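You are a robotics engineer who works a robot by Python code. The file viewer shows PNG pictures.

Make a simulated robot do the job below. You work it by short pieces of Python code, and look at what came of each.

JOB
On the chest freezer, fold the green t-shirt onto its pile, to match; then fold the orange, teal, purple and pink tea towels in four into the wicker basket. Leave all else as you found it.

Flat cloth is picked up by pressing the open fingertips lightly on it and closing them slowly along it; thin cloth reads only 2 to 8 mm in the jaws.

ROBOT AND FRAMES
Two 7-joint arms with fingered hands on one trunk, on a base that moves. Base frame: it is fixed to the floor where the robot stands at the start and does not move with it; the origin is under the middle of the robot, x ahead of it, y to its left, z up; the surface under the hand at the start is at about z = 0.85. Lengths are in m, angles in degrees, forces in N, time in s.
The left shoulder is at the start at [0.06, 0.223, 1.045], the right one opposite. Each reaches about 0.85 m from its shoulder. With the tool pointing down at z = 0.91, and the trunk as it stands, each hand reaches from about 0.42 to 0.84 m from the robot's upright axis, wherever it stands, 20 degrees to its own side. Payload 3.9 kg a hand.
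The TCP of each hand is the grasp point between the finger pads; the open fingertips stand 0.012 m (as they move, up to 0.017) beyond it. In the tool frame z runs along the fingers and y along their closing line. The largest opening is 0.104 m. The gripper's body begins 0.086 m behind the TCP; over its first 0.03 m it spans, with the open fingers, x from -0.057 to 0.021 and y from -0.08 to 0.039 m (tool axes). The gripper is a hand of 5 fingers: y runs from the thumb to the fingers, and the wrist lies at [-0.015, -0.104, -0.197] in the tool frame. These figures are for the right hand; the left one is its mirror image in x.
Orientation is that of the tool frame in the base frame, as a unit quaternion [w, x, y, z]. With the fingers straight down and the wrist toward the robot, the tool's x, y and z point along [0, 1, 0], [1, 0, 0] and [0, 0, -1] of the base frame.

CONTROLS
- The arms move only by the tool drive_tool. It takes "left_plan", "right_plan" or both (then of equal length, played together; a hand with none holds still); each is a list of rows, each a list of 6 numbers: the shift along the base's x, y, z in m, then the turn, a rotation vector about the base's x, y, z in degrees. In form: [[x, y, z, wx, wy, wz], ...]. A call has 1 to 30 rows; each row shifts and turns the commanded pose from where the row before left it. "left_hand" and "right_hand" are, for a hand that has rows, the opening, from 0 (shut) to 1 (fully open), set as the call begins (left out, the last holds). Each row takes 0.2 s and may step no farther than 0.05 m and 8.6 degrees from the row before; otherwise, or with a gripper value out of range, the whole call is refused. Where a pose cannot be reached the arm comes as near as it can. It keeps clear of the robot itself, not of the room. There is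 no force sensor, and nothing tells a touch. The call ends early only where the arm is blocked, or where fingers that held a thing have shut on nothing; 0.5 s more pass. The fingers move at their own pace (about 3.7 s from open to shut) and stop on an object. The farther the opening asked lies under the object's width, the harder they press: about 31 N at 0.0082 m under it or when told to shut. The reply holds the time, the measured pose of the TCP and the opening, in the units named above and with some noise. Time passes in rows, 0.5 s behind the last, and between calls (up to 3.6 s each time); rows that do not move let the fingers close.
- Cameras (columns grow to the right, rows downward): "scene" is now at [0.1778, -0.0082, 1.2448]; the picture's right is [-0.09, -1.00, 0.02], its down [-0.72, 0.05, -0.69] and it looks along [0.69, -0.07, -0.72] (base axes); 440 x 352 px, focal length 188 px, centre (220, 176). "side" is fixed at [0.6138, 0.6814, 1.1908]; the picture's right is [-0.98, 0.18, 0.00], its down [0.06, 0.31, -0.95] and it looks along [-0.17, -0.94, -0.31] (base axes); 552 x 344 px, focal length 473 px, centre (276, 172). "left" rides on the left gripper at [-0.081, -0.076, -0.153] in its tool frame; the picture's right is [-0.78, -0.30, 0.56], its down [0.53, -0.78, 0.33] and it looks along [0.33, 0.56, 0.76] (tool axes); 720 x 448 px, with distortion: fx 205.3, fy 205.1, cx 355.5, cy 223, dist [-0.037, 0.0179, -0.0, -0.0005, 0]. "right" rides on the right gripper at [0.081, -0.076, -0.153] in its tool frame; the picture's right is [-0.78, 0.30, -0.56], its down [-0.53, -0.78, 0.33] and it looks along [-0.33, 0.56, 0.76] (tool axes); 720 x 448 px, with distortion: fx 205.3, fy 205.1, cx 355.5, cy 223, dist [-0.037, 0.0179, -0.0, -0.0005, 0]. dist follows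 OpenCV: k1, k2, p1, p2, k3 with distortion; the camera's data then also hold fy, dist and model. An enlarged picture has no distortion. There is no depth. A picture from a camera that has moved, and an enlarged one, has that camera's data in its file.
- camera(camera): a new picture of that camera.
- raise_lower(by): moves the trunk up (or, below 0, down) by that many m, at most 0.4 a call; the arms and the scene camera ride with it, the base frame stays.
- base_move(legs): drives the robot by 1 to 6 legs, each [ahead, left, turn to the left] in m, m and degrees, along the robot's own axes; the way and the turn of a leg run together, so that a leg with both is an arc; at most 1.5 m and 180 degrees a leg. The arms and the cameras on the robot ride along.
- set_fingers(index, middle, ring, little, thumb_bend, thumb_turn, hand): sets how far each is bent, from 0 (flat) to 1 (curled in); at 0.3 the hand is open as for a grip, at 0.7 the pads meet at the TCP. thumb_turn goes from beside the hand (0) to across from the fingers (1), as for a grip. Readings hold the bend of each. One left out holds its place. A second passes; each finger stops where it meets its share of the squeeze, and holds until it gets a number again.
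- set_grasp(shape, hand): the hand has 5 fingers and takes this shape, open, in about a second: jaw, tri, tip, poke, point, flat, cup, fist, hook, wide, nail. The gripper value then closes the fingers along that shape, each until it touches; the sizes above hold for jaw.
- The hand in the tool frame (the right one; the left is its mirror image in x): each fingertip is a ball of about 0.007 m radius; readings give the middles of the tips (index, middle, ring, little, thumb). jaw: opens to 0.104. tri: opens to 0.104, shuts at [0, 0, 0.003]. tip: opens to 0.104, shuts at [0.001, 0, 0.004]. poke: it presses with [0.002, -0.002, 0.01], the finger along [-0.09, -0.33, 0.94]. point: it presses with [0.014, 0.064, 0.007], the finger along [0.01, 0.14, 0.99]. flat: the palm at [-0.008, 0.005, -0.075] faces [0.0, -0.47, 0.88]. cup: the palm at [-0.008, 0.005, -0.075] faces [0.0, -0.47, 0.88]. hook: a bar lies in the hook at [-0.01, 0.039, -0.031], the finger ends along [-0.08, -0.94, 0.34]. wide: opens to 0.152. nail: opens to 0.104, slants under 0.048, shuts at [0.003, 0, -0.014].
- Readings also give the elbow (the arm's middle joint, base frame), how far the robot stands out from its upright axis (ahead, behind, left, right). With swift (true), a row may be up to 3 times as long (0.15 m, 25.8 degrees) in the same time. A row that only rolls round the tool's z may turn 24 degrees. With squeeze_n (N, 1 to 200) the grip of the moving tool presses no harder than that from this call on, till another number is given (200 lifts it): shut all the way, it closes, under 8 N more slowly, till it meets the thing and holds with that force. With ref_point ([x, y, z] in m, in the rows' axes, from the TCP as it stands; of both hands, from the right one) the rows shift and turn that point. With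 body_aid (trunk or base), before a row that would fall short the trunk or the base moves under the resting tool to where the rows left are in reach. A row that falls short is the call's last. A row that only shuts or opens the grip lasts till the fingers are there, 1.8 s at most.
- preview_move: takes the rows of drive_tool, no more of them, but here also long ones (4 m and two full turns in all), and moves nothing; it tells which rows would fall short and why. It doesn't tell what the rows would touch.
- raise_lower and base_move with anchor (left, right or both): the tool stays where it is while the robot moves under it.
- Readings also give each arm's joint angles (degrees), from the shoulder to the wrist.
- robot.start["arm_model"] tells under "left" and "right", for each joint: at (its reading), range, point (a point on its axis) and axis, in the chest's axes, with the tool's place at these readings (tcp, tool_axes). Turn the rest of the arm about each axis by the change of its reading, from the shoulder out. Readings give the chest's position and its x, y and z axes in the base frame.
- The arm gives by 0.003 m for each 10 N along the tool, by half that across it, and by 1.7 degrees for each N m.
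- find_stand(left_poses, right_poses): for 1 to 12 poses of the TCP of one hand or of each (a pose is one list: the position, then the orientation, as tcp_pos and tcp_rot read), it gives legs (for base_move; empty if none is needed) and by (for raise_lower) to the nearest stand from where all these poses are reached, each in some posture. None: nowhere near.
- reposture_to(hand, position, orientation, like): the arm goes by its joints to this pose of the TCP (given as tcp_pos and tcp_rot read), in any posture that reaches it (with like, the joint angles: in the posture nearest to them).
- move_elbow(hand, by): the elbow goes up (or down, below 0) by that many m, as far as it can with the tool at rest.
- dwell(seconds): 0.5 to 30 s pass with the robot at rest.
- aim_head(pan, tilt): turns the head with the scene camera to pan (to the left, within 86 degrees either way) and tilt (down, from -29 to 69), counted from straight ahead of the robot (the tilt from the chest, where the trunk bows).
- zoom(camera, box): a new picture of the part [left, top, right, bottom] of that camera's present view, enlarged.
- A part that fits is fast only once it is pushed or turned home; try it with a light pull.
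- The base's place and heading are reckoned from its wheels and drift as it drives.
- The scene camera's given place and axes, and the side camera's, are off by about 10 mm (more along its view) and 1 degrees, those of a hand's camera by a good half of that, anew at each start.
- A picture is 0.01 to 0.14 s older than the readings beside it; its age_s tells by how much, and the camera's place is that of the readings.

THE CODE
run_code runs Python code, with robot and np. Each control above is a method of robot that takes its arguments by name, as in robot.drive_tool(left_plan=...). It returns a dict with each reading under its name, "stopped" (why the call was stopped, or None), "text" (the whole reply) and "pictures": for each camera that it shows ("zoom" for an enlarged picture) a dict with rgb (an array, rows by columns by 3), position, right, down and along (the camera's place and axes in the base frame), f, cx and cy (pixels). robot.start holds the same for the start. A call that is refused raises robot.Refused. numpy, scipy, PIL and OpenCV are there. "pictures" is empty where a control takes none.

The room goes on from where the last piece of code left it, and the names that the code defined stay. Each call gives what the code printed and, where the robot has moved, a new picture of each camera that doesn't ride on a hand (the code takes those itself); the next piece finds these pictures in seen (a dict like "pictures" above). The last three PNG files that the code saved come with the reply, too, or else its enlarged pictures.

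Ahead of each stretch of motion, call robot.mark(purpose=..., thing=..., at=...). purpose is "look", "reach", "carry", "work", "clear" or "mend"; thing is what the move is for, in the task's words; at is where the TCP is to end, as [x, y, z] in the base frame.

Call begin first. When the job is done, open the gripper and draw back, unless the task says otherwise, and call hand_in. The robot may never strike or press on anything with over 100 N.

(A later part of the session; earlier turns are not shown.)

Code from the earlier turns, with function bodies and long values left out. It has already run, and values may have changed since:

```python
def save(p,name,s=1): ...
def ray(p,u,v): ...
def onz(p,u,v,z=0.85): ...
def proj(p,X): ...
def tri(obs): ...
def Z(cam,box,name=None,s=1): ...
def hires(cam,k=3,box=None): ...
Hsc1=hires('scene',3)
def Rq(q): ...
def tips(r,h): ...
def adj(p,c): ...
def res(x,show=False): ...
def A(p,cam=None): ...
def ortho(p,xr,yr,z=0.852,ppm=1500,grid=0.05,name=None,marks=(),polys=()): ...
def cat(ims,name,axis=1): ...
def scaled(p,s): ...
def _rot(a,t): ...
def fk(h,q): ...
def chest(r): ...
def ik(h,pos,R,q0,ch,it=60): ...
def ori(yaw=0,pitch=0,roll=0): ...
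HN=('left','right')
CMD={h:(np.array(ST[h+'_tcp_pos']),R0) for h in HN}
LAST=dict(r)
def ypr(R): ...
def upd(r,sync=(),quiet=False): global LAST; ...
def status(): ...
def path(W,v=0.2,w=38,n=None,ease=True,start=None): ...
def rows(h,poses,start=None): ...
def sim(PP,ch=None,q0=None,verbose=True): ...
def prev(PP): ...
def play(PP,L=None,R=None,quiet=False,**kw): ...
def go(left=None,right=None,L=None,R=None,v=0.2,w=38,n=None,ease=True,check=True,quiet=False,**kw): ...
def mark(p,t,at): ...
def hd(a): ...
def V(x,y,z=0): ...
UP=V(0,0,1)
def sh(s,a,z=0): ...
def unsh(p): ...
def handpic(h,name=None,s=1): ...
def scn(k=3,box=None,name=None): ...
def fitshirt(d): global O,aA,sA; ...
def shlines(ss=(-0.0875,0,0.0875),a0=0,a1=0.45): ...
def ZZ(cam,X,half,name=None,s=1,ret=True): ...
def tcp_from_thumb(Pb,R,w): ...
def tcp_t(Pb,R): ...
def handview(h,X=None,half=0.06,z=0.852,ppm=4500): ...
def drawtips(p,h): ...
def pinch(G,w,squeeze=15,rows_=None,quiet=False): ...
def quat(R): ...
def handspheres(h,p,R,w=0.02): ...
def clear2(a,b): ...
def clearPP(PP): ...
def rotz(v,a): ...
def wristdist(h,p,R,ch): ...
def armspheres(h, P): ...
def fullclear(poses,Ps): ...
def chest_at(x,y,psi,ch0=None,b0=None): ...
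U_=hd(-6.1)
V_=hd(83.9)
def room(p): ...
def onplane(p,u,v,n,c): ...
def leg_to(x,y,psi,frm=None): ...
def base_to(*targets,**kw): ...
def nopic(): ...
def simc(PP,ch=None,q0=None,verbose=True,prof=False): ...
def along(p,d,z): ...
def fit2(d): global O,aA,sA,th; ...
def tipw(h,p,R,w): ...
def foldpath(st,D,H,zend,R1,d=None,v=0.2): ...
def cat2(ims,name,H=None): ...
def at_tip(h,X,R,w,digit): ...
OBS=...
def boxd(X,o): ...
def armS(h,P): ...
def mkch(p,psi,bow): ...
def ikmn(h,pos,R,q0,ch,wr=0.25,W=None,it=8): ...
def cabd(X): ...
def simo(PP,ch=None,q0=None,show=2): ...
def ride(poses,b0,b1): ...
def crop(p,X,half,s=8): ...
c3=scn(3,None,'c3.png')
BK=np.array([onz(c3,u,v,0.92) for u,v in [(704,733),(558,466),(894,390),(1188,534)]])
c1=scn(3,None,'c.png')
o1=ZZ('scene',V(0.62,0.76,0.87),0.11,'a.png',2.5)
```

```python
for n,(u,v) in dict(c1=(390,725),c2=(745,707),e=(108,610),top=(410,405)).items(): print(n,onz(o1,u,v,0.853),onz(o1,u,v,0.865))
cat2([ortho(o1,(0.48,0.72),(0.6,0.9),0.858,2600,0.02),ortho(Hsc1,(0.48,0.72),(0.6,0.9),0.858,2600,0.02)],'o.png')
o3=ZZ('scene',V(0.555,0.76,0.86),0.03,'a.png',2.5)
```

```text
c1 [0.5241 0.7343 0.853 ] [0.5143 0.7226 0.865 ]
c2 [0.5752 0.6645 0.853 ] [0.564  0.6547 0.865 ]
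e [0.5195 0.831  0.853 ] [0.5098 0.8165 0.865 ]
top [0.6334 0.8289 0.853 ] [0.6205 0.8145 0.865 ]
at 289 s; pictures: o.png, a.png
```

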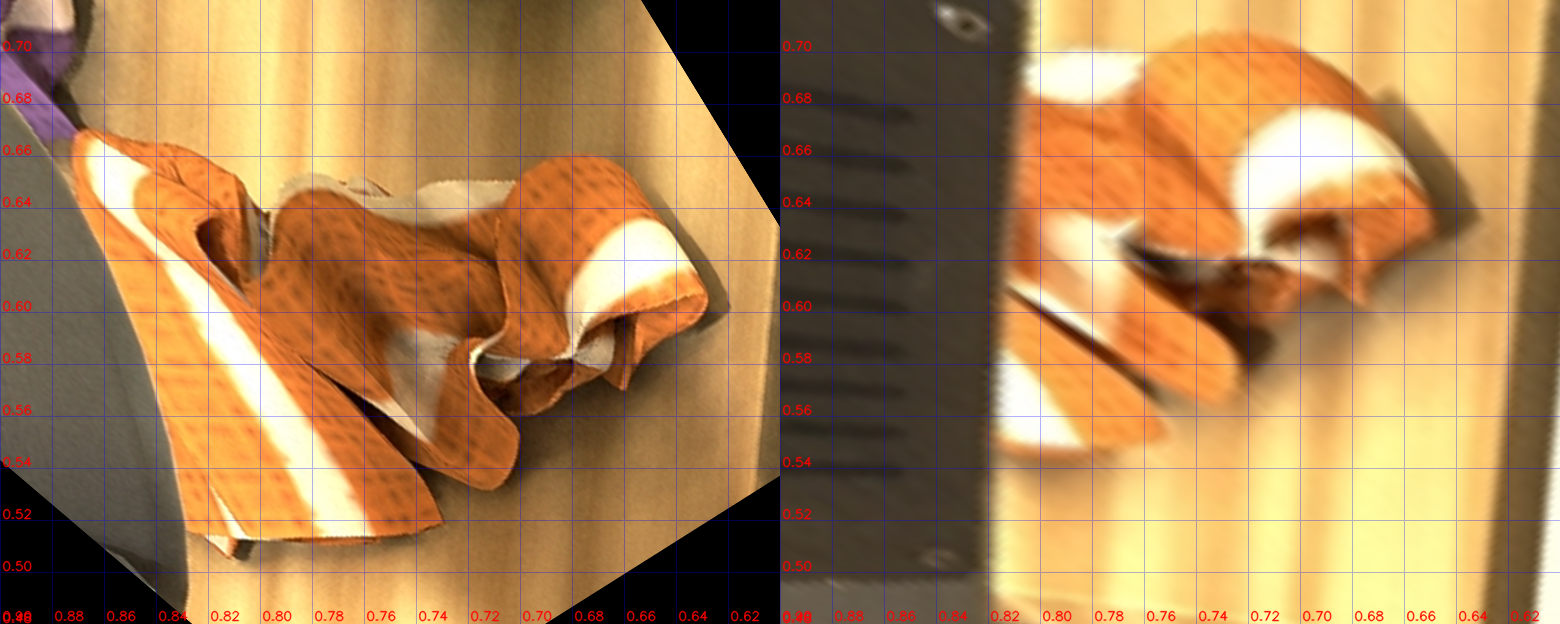

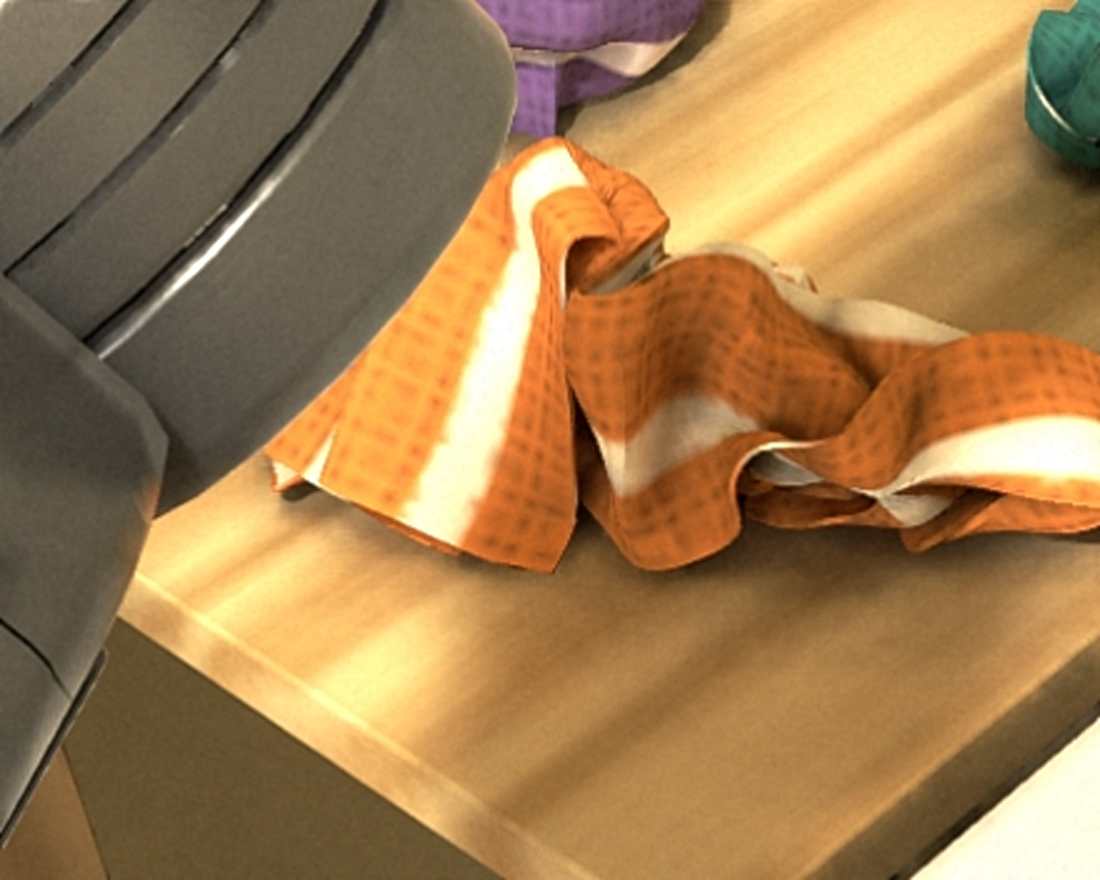

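```python
OBS['rack']=(U_*(-0.244)+V_*1.07,-6.1,(0.6,0.185),2.0)
OBS['top']=(U_*0.66+V_*0.2,-6.1,(0.315,0.95),0.85)
OBS['wall']=(U_*1.17,-6.1,(0.2,3),3.0)
W={'left':[(V(0.66,0.68,1.02),ori(20,15)),(V(0.545,0.752,0.925),ori(42,2))],'right':[(V(0.66,0.30,1.13),ori(30,22,15)),(V(0.56,0.17,1.1),ori(15,15,40))]}
PP=path(W);simo(PP,show=2)
nopic()
```

```text
1 c0.104  | l e0.000 wd0.569 m45(j4) elb[0.33 0.67 1.09] rack 0.118 hb0.927 | r e0.000 wd0.609 m18(j2) elb[0.39 0.09 1.14] top 0.215 hb0.687
3 c0.162  | l e0.000 wd0.529 m48(j6) elb[0.3  0.71 1.07] rack 0.078 hb0.937 | r e0.000 wd0.571 m29(j2) elb[0.41 0.03 1.12] top 0.197 hb0.642
5 c0.224  | l e0.000 wd0.495 m40(j6) elb[0.26 0.74 1.06] rack 0.050 hb0.950 | r e0.000 wd0.528 m40(j2) elb[ 0.4  -0.03  1.09] top 0.174 hb0.589
7 c0.301  | l e0.000 wd0.468 m33(j6) elb[0.22 0.77 1.05] rack 0.030 hb0.968 | r e0.000 wd0.477 m48(j6) elb[ 0.38 -0.1   1.06] top 0.140 hb0.515
9 c0.396  | l e0.000 wd0.448 m29(j6) elb[0.18 0.78 1.05] rack 0.016 hb0.993 | r e0.000 wd0.422 m41(j4) elb[ 0.34 -0.17  1.03] top 0.105 hb0.429
10 c0.422  | l e0.000 wd0.445 m28(j6) elb[0.18 0.79 1.04] rack 0.014 hb0.999 | r e0.000 wd0.409 m37(j4) elb[ 0.32 -0.19  1.02] top 0.098 hb0.407
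at 289 s; pictures: z.png
```

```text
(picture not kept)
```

```python
mark('reach','orange tea towel corner',(0.545,0.752,0.865))
upd(robot.move_elbow(hand='left',by=0.125),quiet=True);print(LAST['left_elbow'],LAST['left_joint angles'])
simo(PP,show=3)
nopic()
```

```text
[0.326, 0.599, 1.219] [130.4, 21.9, -139.3, 43.2, 126.4, -21.1, 9.7]
2 c0.133  | l e0.000 wd0.549 m1(j3) elb[0.28 0.65 1.25] rack 0.136 hb0.932 | r e0.000 wd0.591 m23(j2) elb[0.4  0.06 1.12] top 0.202 hb0.666
5 c0.224  | l e0.000 wd0.496 m1(j3) elb[0.23 0.71 1.24] rack 0.086 hb0.950 | r e0.000 wd0.528 m38(j2) elb[ 0.4  -0.03  1.08] top 0.165 hb0.589
8 c0.346  | l e0.000 wd0.458 m1(j3) elb[0.18 0.75 1.2 ] rack 0.046 hb0.980 | r e0.000 wd0.449 m44(j6) elb[ 0.37 -0.12  1.03] top 0.110 hb0.473
10 c0.422  | l e0.000 wd0.445 m1(j3) elb[0.17 0.77 1.17] rack 0.030 hb0.999 | r e0.000 wd0.409 m37(j4) elb[ 0.33 -0.17  1.  ] top 0.084 hb0.407
at 291 s; pictures: scene, side, z.png
```

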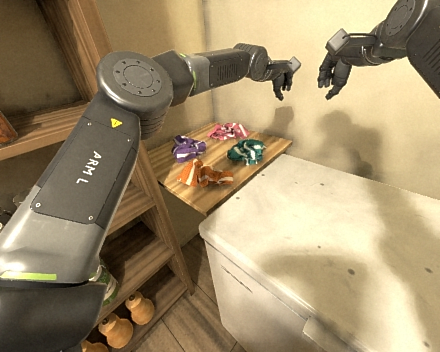

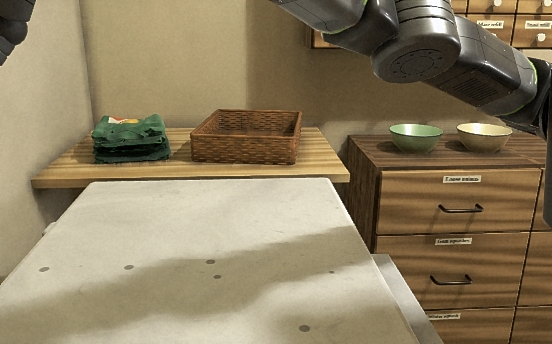

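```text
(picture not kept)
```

```python
T0={n:ZZ('scene',V(*X),0.1,None,2) for n,X in dict(orange=(0.59,0.75,0.87),teal=(0.82,0.72,0.87),purple=(0.72,0.98,0.87),pink=(0.95,0.9,0.87)).items()}
cat([np.concatenate([T0['orange']['rgb'],T0['teal']['rgb']],1)],'a.png');cat([np.concatenate([T0['purple']['rgb'],T0['pink']['rgb']],1)],'b.png')
bb=LAST['robot x, y, heading']
for B in [(0.035,0.15,2),(0.035,0.17,-6)]:
    S=ride(CMD,bb,B)
    W={'left':[(V(0.68,0.63,1.02),ori(20,15)),(V(0.545,0.752,0.925),ori(42,2))],'right':[(V(0.68,0.2,1.15),ori(30,22,15)),(V(0.58,0.08,1.12),ori(15,15,40))]}
    PP=path(W,start=S);q=simo(PP,chest_at(*B),show=3);print(q['left'].round())
```

```text
2 c0.138  | l e0.000 wd0.563 m1(j3) elb[0.3  0.55 1.24] rack 0.237 hb0.859 | r e0.000 wd0.599 m21(j2) elb[ 0.42 -0.03  1.13] top 0.201 hb0.596
5 c0.238  | l e0.000 wd0.526 m1(j3) elb[0.25 0.61 1.23] rack 0.186 hb0.895 | r e0.000 wd0.552 m34(j2) elb[ 0.42 -0.1   1.1 ] top 0.184 hb0.544
8 c0.356  | l e0.000 wd0.501 m1(j3) elb[0.2  0.65 1.2 ] rack 0.145 hb0.937 | r e0.000 wd0.497 m43(j6) elb[ 0.41 -0.17  1.07] top 0.150 hb0.473
11 c0.488  | l e0.000 wd0.490 m1(j3) elb[0.16 0.68 1.15] rack 0.111 hb0.990 | r e0.000 wd0.431 m43(j4) elb[ 0.37 -0.25  1.02] basket 0.081 hb0.381
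12 c0.493  | l e0.000 wd0.489 m1(j3) elb[0.15 0.69 1.14] rack 0.101 hb0.999 | r e0.000 wd0.420 m40(j4) elb[ 0.36 -0.26  1.02] basket 0.068 hb0.365
[ 149.   72. -146.   86.   73.  -59.   56.]
2 c0.124  | l e0.000 wd0.561 m1(j3) elb[0.35 0.54 1.24] rack 0.246 hb0.815 | r e0.000 wd0.620 m12(j2) elb[ 0.38 -0.01  1.15] top 0.221 hb0.578
5 c0.196  | l e0.000 wd0.519 m1(j3) elb[0.29 0.61 1.23] rack 0.181 hb0.862 | r e0.000 wd0.595 m21(j2) elb[ 0.39 -0.06  1.13] top 0.205 hb0.555
8 c0.272  | l e0.000 wd0.485 m1(j3) elb[0.24 0.66 1.19] rack 0.130 hb0.905 | r e0.000 wd0.562 m28(j2) elb[ 0.39 -0.1   1.11] top 0.185 hb0.526
11 c0.386  | l e0.000 wd0.466 m1(j3) elb[0.19 0.7  1.13] rack 0.098 hb0.955 | r e0.000 wd0.505 m40(j2) elb[ 0.37 -0.17  1.06] top 0.140 hb0.453
14 c0.487  | l e0.000 wd0.458 m2(j3) elb[0.16 0.71 1.06] rack 0.088 hb0.999 | r e0.000 wd0.449 m43(j6) elb[ 0.33 -0.24  1.01] basket 0.090 hb0.365
[ 165.   92. -145.   94.   59.  -76.   52.]
at 291 s; pictures: a.png, b.png
```

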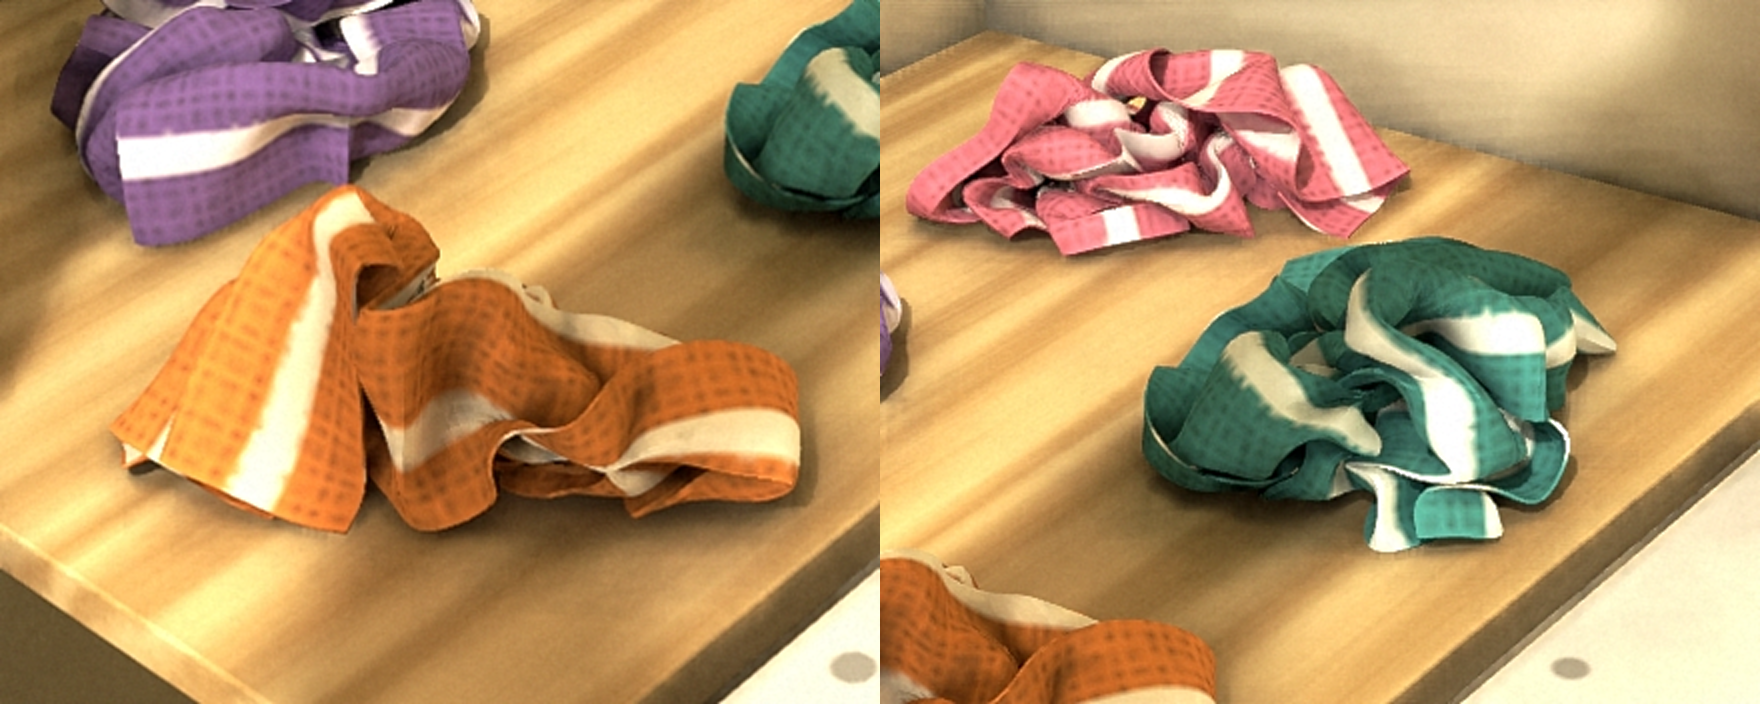

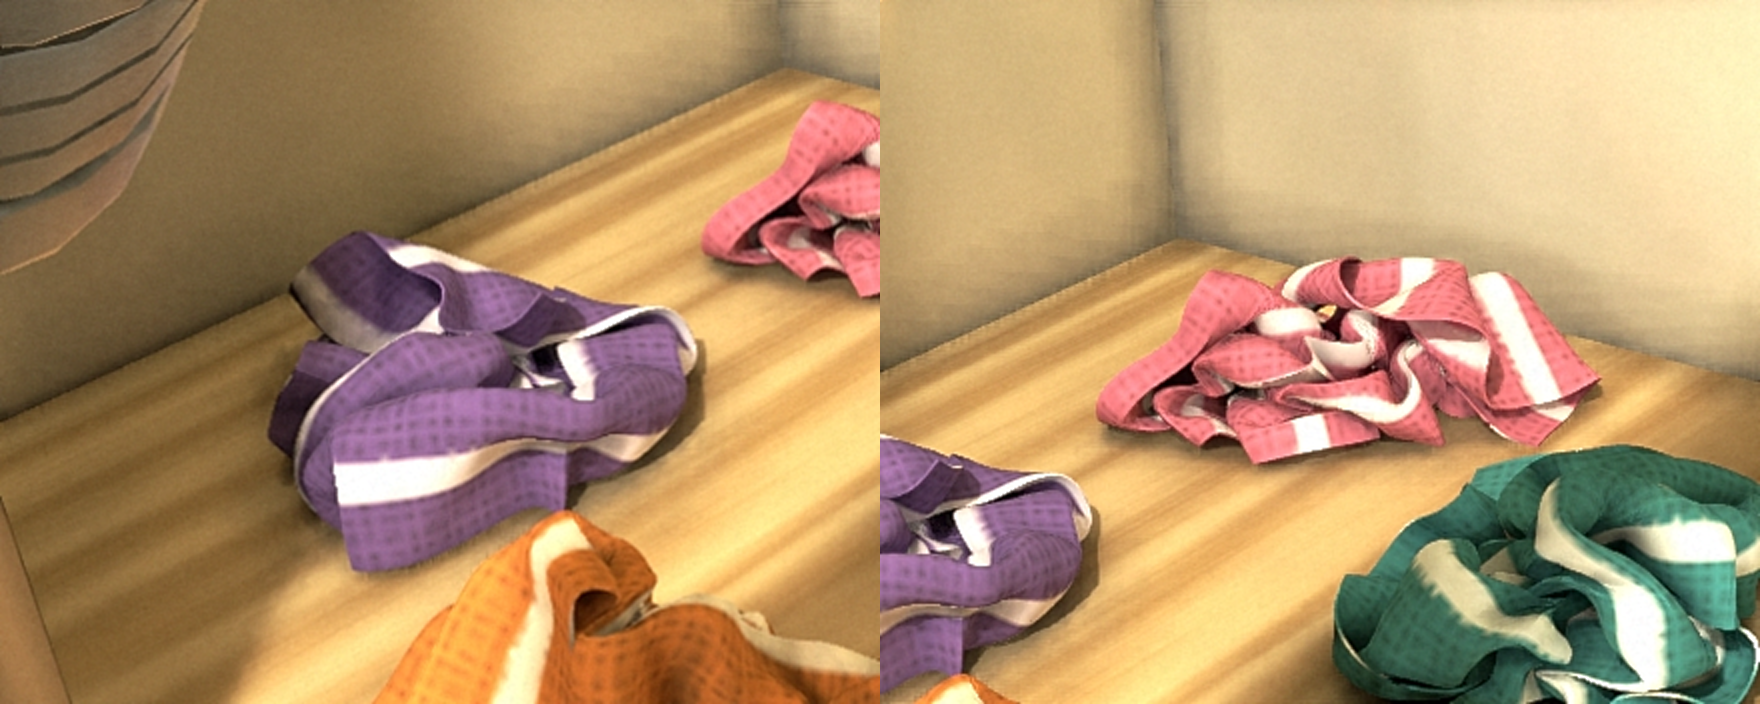

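```python
base_to((0.035,0.15,2))
W={'left':[(V(0.68,0.63,1.02),ori(20,15)),(V(0.545,0.752,0.925),ori(42,2))],'right':[(V(0.68,0.22,1.15),ori(30,22,15)),(V(0.59,0.12,1.13),ori(15,15,40))]}
go(**W,L=0.29,R=0.4);print(LAST['left_elbow'],LAST['right_elbow'])
l1=ZZ('left',V(0.55,0.75,0.86),0.09,'l.png',1.5)
c1=ZZ('scene',V(0.55,0.75,0.86),0.08,None,2)
t=tips(LAST,'left')
cat2([ortho(q_,(0.48,0.62),(0.68,0.82),0.855,4500,0.02,marks=t[[0,1,4]]) for q_ in (l1,c1)],'o.png')
```

```text
L [0.8404 0.4642 1.1206] err mm [0. 0. 0.] ypr [-2.  32.3 -0.2] w 0.0258 tipz [1.1204 1.1211 1.0997] q [130, 22, -139, 43, 126, -21, 10]
R [0.7665 0.3254 1.1542] err mm [0. 0. 0.] ypr [41.2 28.2 -2.2] w 0.0284 tipz [1.1535 1.1537 1.134 ] q [117, -19, -50, 9, 69, -48, -13]
t 293.1 base [0.0329, 0.1503, 2.5] chest [0.0498, 0.1551, 1.0727] bow 8.5
INFO: ["left joints allow a turn about the tool's z of: [100.0, -110.0]", "right joints allow a turn about the tool's z of: [140.0, -130.0]"]
L [0.545  0.7505 0.9253] err mm [ 0.  -1.5  0.3] ypr [41.9  2.  -0.1] w 0.0299 tipz [0.9151 0.9157 0.9141] q [133, 76, -123, 86, 67, -66, 54]
R [0.589  0.1171 1.1299] err mm [-1.  -2.9 -0.1] ypr [14.9 15.2 40. ] w 0.0415 tipz [1.1307 1.1204 1.1135] q [92, 40, -48, 102, 79, -65, 55]
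t 297.0 base [0.0329, 0.1504, 2.5] chest [0.0481, 0.1546, 1.073] bow 8.4
[0.147, 0.695, 1.112] [0.364, -0.255, 1.052]
at 297 s; pictures: scene, side, l.png, o.png
```

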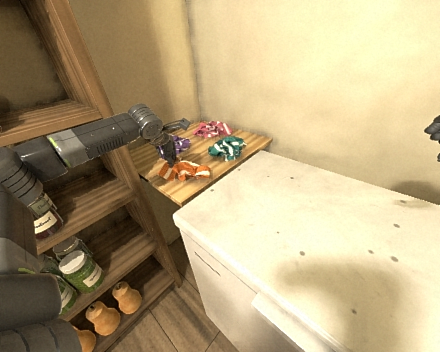

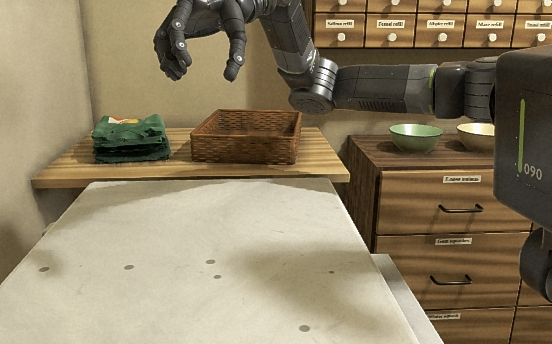

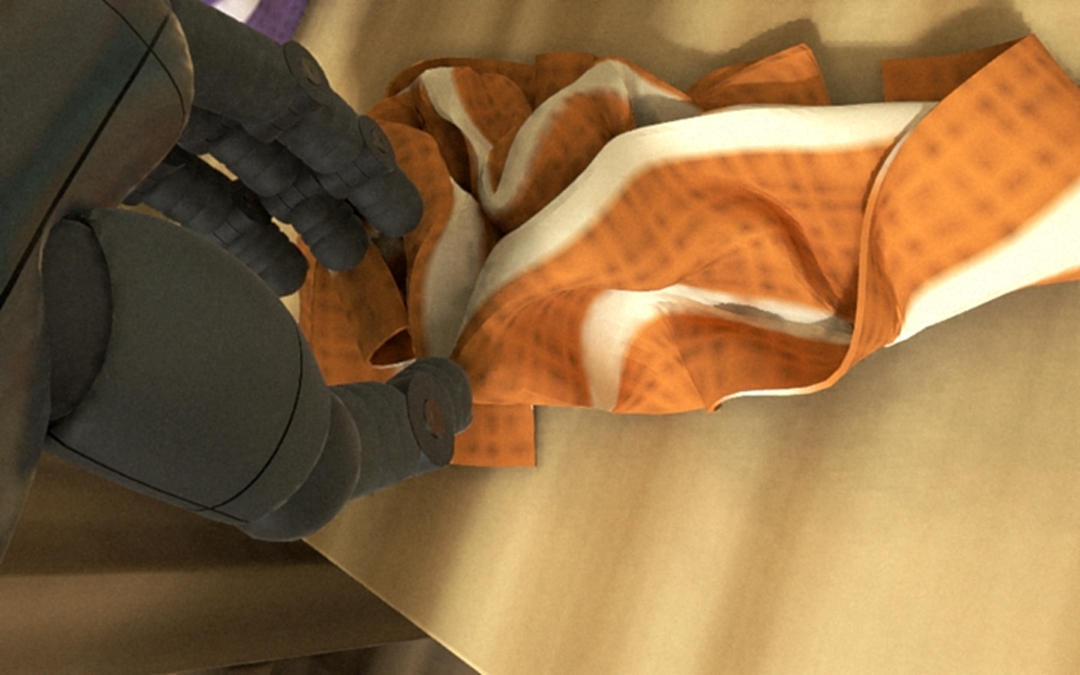

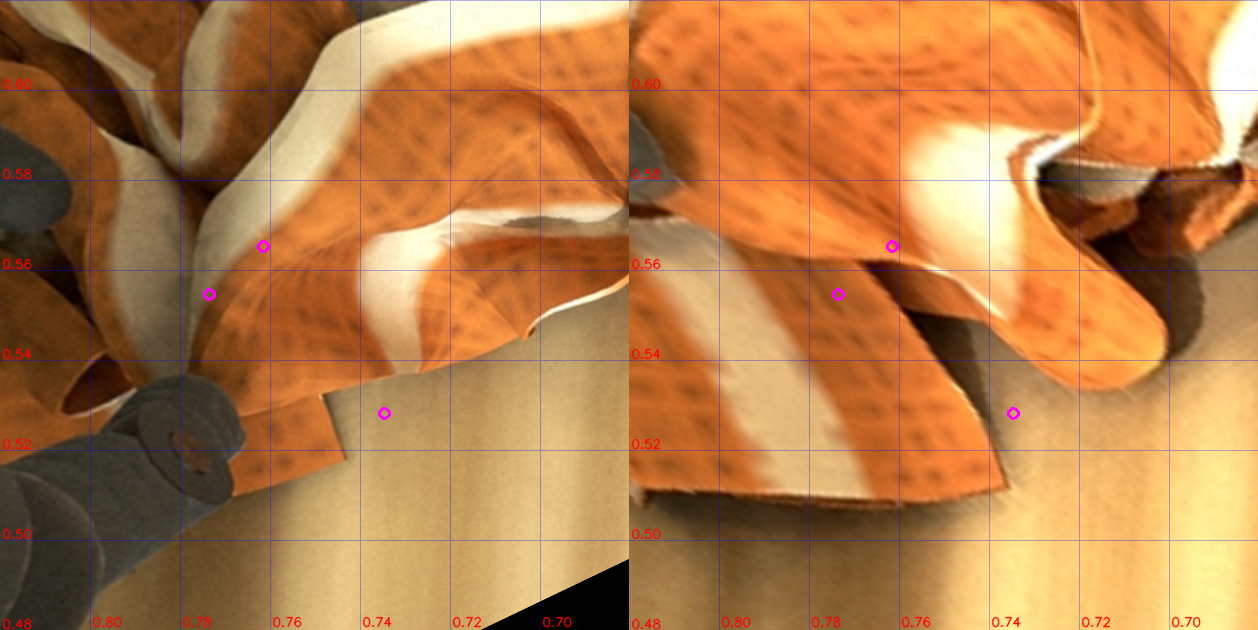

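```python
l1=ZZ('left',V(0.53,0.755,0.858),0.035,None,1.3)
c1=ZZ('scene',V(0.535,0.765,0.86),0.03,None,2.5)
save(c1,'c.png');save(l1,'l.png')
r1=ZZ('right',V(0.535,0.765,0.86),0.06,'r.png',1.3)
```

```text
at 297 s; pictures: c.png, l.png, r.png
```

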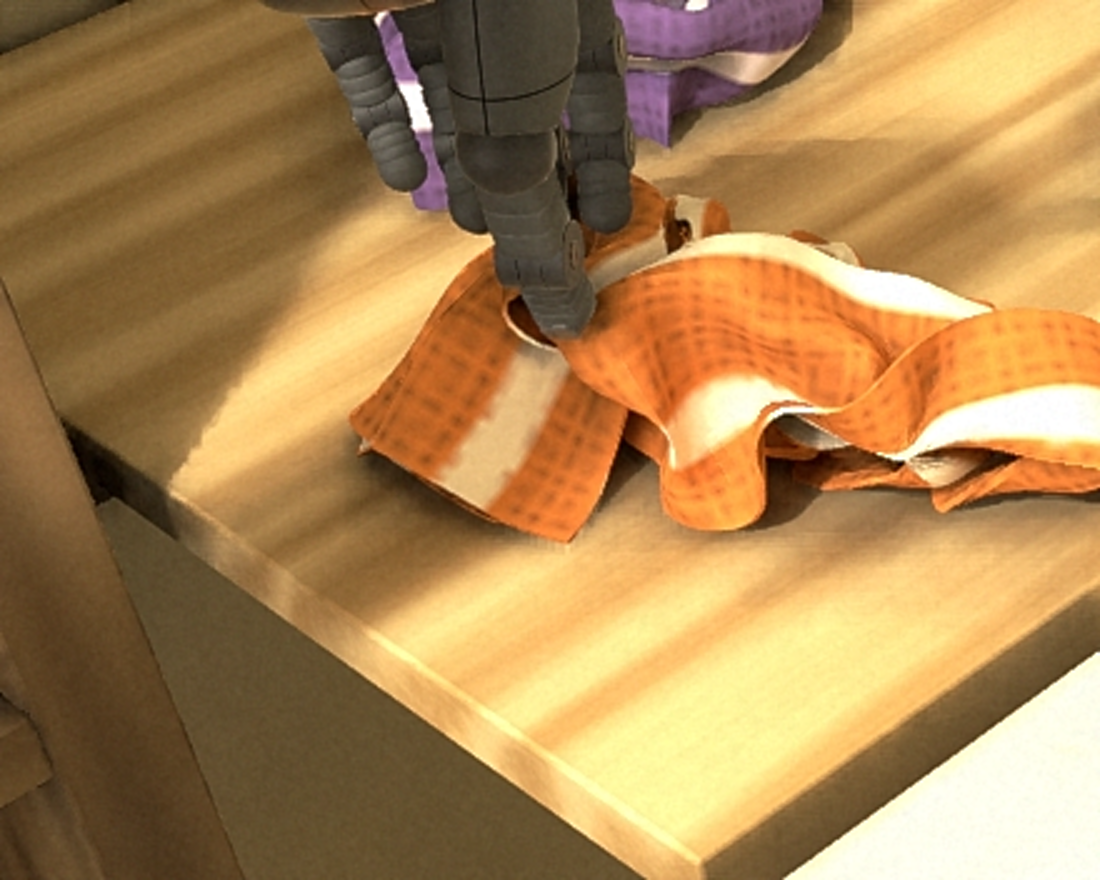

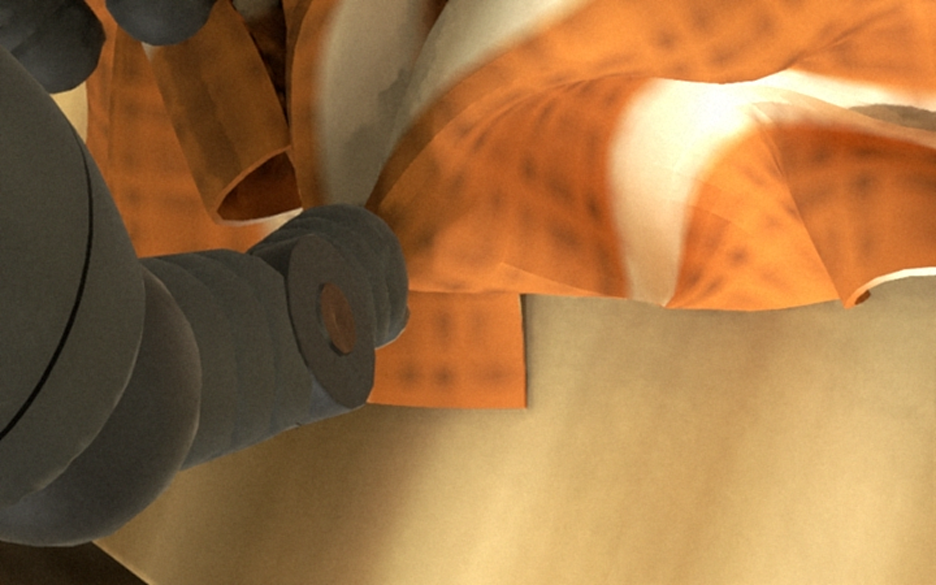

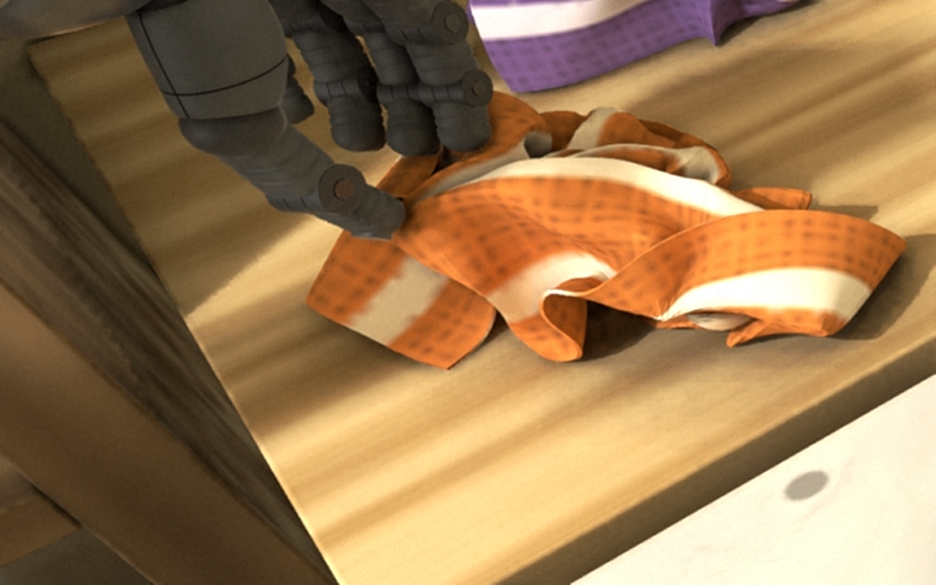

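```python
W={'left':[(V(0.518,0.762,0.918),ori(68,2)),(V(0.515,0.767,0.888),ori(90,2)),(V(0.522,0.768,0.8595),ori(92,2))]}
PP=path(W,v=0.1);simo(PP,show=4)
play(PP,L=0.25)
l1=ZZ('left',V(0.525,0.765,0.858),0.04,None,1);c1=ZZ('scene',V(0.535,0.765,0.86),0.03,None,1.5);cat2([l1,c1],'l.png',600)
```

```text
3 c0.472  | l e0.000 wd0.482 m22(j3) elb[0.16 0.69 1.12] rack 0.110 hb0.981
7 c0.450  | l e0.000 wd0.512 m21(j3) elb[0.21 0.67 1.12] rack 0.123 hb0.967
8 c0.450  | l e0.000 wd0.516 m21(j3) elb[0.22 0.67 1.12] rack 0.124 hb0.966
INFO: ["left joints allow a turn about the tool's z of: [150.0, -60.0]"]
L [0.5215 0.7666 0.8649] err mm [-0.5 -1.4  5.4] ypr [92.1  2.5 -0.2] w 0.0261 tipz [0.8558 0.8544 0.8535] q [119, 65, -122, 78, 62, -87, 105]
R [0.5883 0.116  1.13  ] err mm [-1.7 -4.   0. ] ypr [14.8 15.3 40.1] w 0.0415 tipz [1.1309 1.1205 1.1136] q [92, 40, -48, 101, 79, -65, 55]
t 299.3 base [0.0329, 0.1505, 2.5] chest [0.0468, 0.1532, 1.0732] bow 8.3
at 299 s; pictures: scene, side, l.png
```

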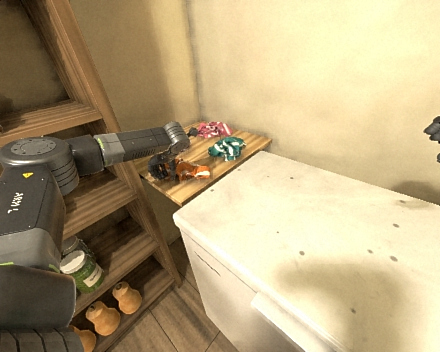

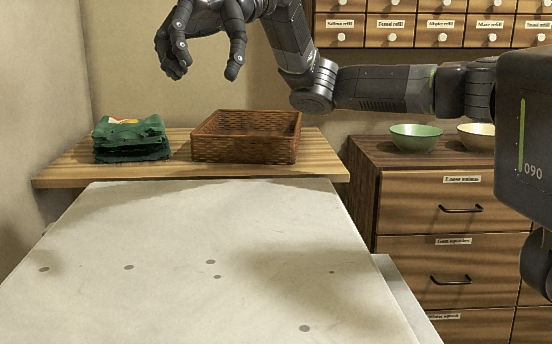

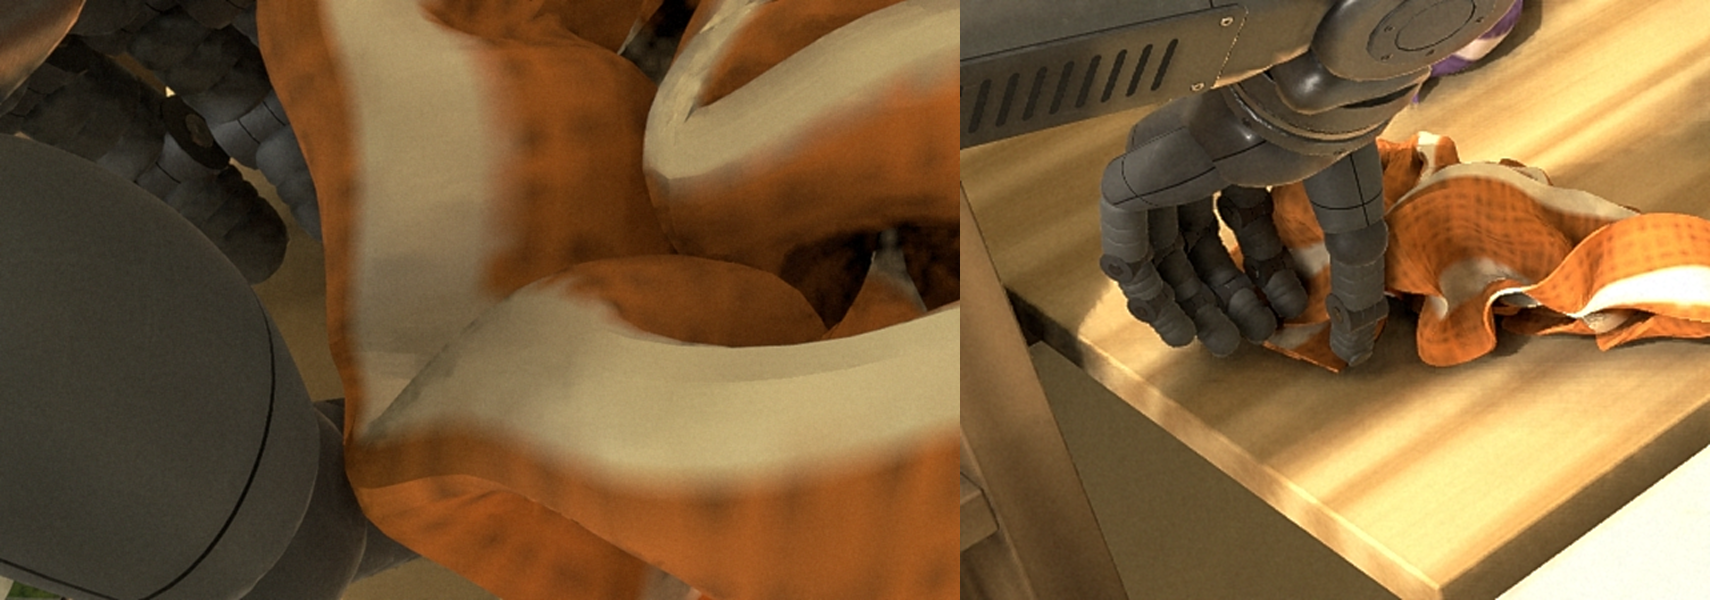

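```python
pinch({'left':-hd(92)*0.007},0.026,squeeze=24,quiet=True)
mark('carry','orange tea towel to the freezer',(0.6,0.3,1.42))
go(left=[(V(0.515,0.755,0.885),ori(90,2)),(V(0.525,0.71,0.96),ori(70,8))],v=0.12)
l1=ZZ('left',np.array(LAST['left_tcp_pos'])-UP*0.02,0.07,None,1);c1=ZZ('scene',V(0.54,0.73,0.91),0.06,None,1.5);cat2([l1,c1],'l.png',600)
ZZ('right',V(0.54,0.73,0.91),0.08,'r.png',1.3);
```

```text
INFO: ["left joints allow a turn about the tool's z of: [150.0, -70.0]"]
INFO: ["left joints allow a turn about the tool's z of: [170.0, -100.0]"]
L [0.5248 0.709  0.9599] err mm [-0.2 -1.  -0.1] ypr [70.   7.7 -0. ] w 0.0 tipz [0.9499 0.9492 0.9506] q [129, 70, -116, 97, 56, -93, 90]
R [0.589  0.1172 1.1299] err mm [-1.  -2.8 -0.1] ypr [14.9 15.2 40. ] w 0.0415 tipz [1.1307 1.1204 1.1135] q [92, 40, -48, 102, 79, -65, 55]
t 304.0 base [0.0329, 0.1505, 2.5] chest [0.0483, 0.1544, 1.073] bow 8.4
at 304 s; pictures: scene, side, l.png, r.png
```

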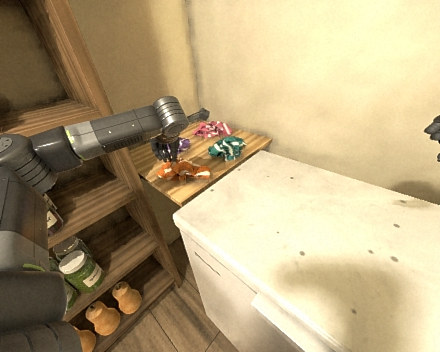

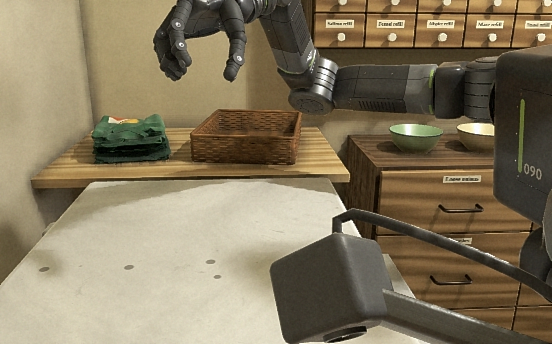

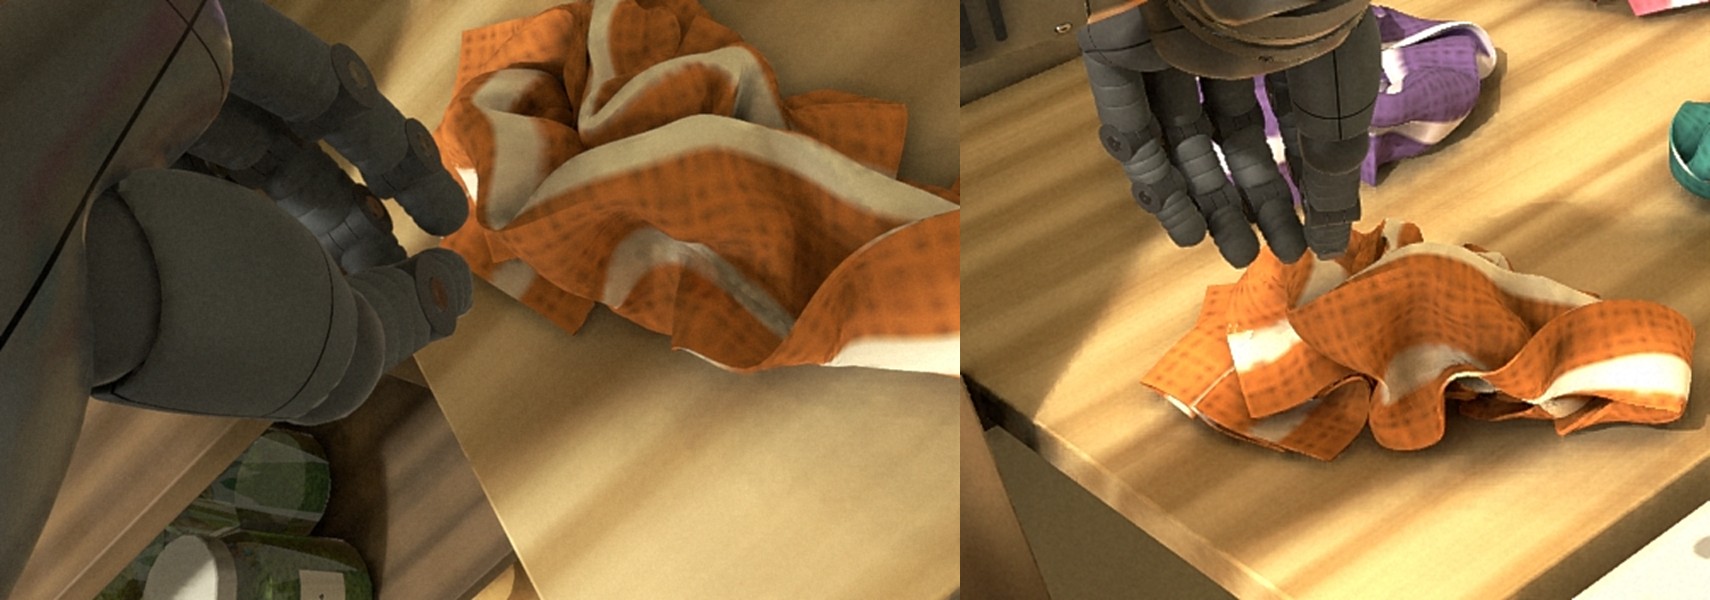

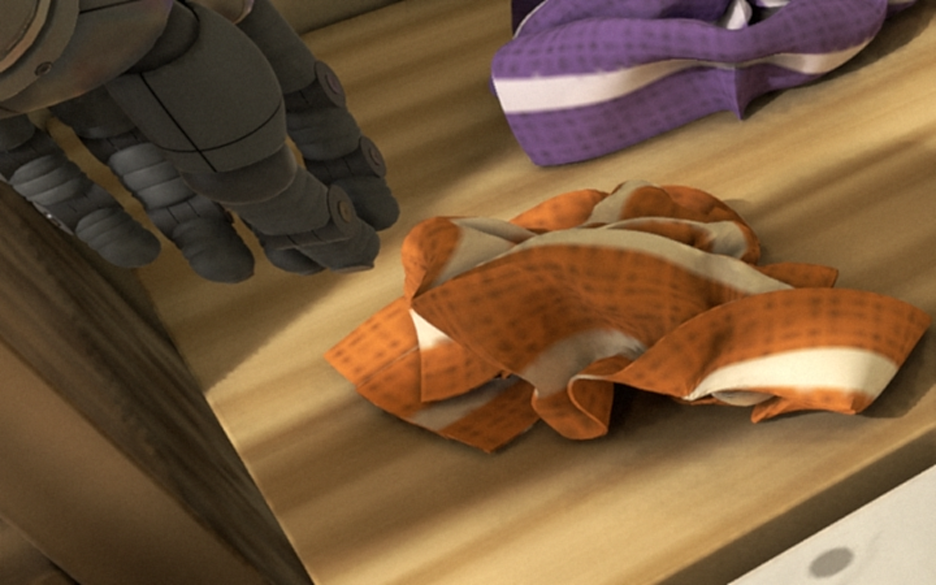

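```python
c1=ZZ('scene',V(0.535,0.765,0.87),0.03,'c.png',2.5)
r1=ZZ('right',V(0.535,0.765,0.87),0.04,'r.png',1.5)
l1=ZZ('left',V(0.54,0.78,0.87),0.06,'l.png',1.5)
```

```text
at 304 s; pictures: c.png, r.png, l.png
```

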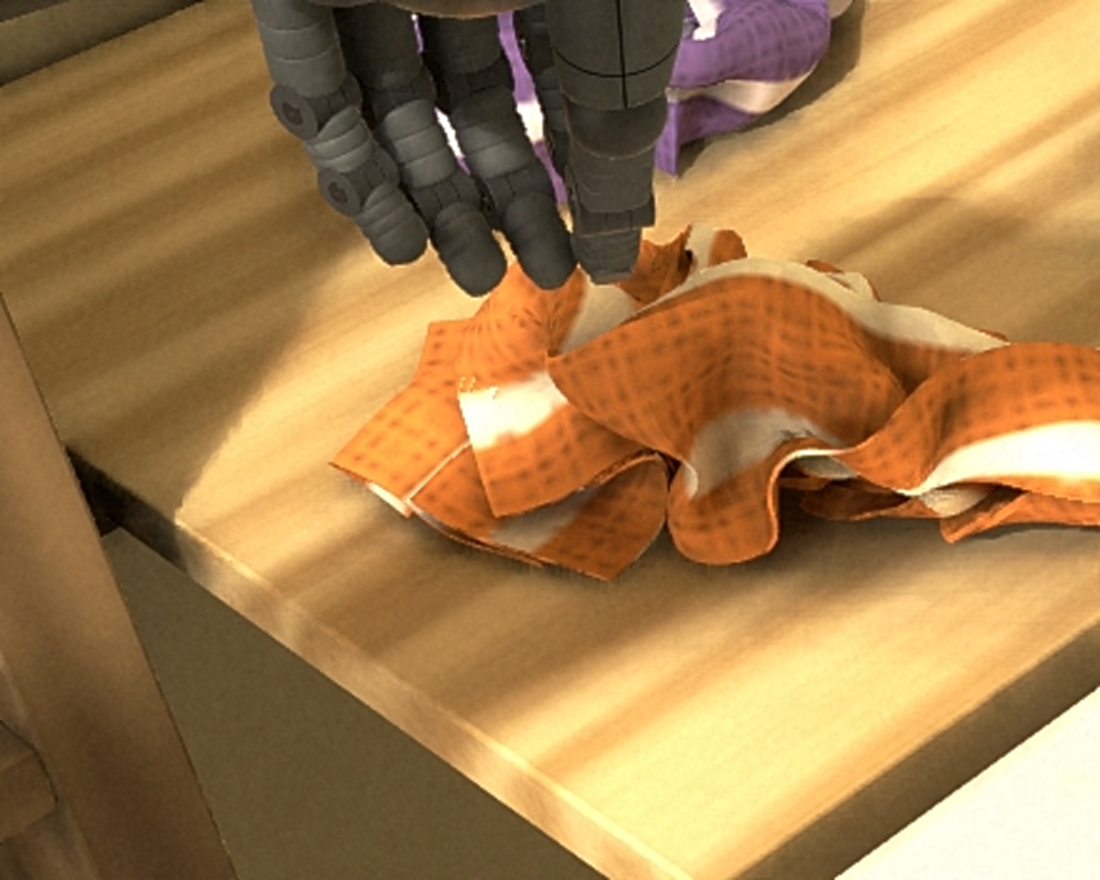

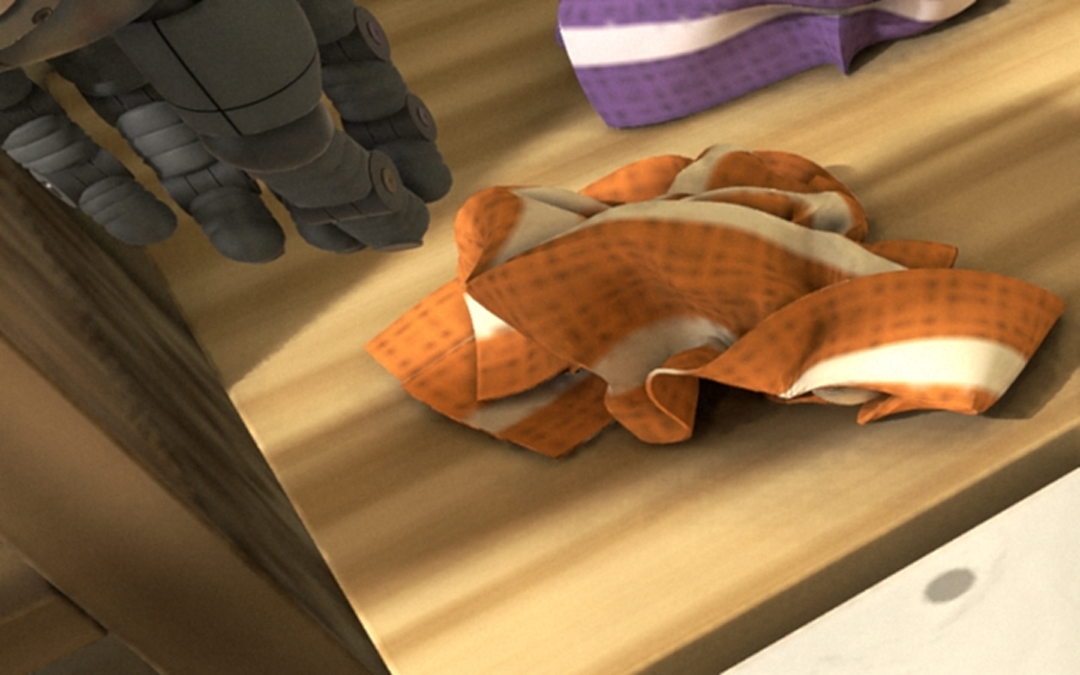

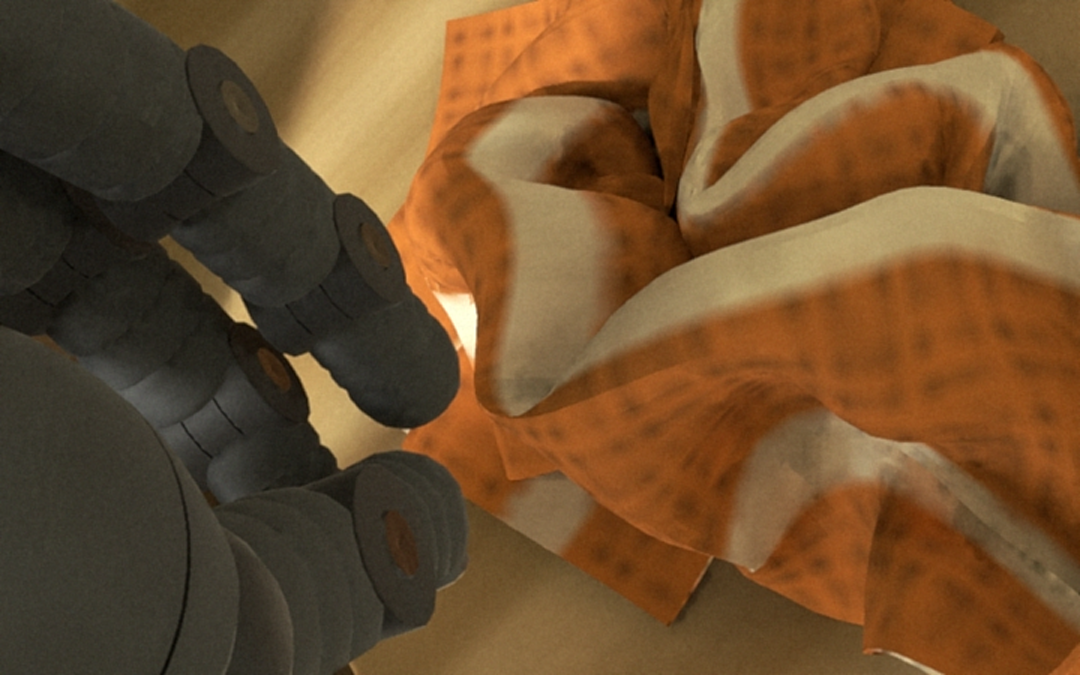

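```python
print('ridge',tri([(l1,900,195),(r1,690,203),(c1,765,262)]))
print('tipfold',tri([(l1,520,415),(r1,468,287),(c1,550,358)]))
print('newcorner',tri([(l1,507,478),(r1,478,400),(c1,497,515)]))
print('firstcorner',tri([(l1,669,624),(r1,558,457),(c1,610,578)]))
print('farcorner',tri([(l1,447,20),(c1,430,323)]))
l2=ZZ('left',V(0.6,0.73,0.88),0.1,None,1.3)
ortho(l2,(0.5,0.72),(0.62,0.88),0.89,3500,0.02,'o.png');
```

```text
ridge (array([0.587 , 0.7219, 0.9121]), [[-50.5, 12.3], [11.5, -2.7], [15.8, 1.8]])
tipfold (array([0.5316, 0.7485, 0.9045]), [[-18.5, -0.2], [5.6, -0.7], [6.3, 3.5]])
newcorner (array([0.5163, 0.774 , 0.8559]), [[7.3, 4.8], [1.4, -3.3], [-5.8, -0.1]])
firstcorner (array([0.5196, 0.7346, 0.8486]), [[5.9, 3.4], [1.2, -2.3], [-4.5, 0.4]])
farcorner (array([0.5744, 0.8756, 0.8516]), [[4.6, 2.0], [-3.1, -2.5]])
at 304 s; pictures: o.png
```

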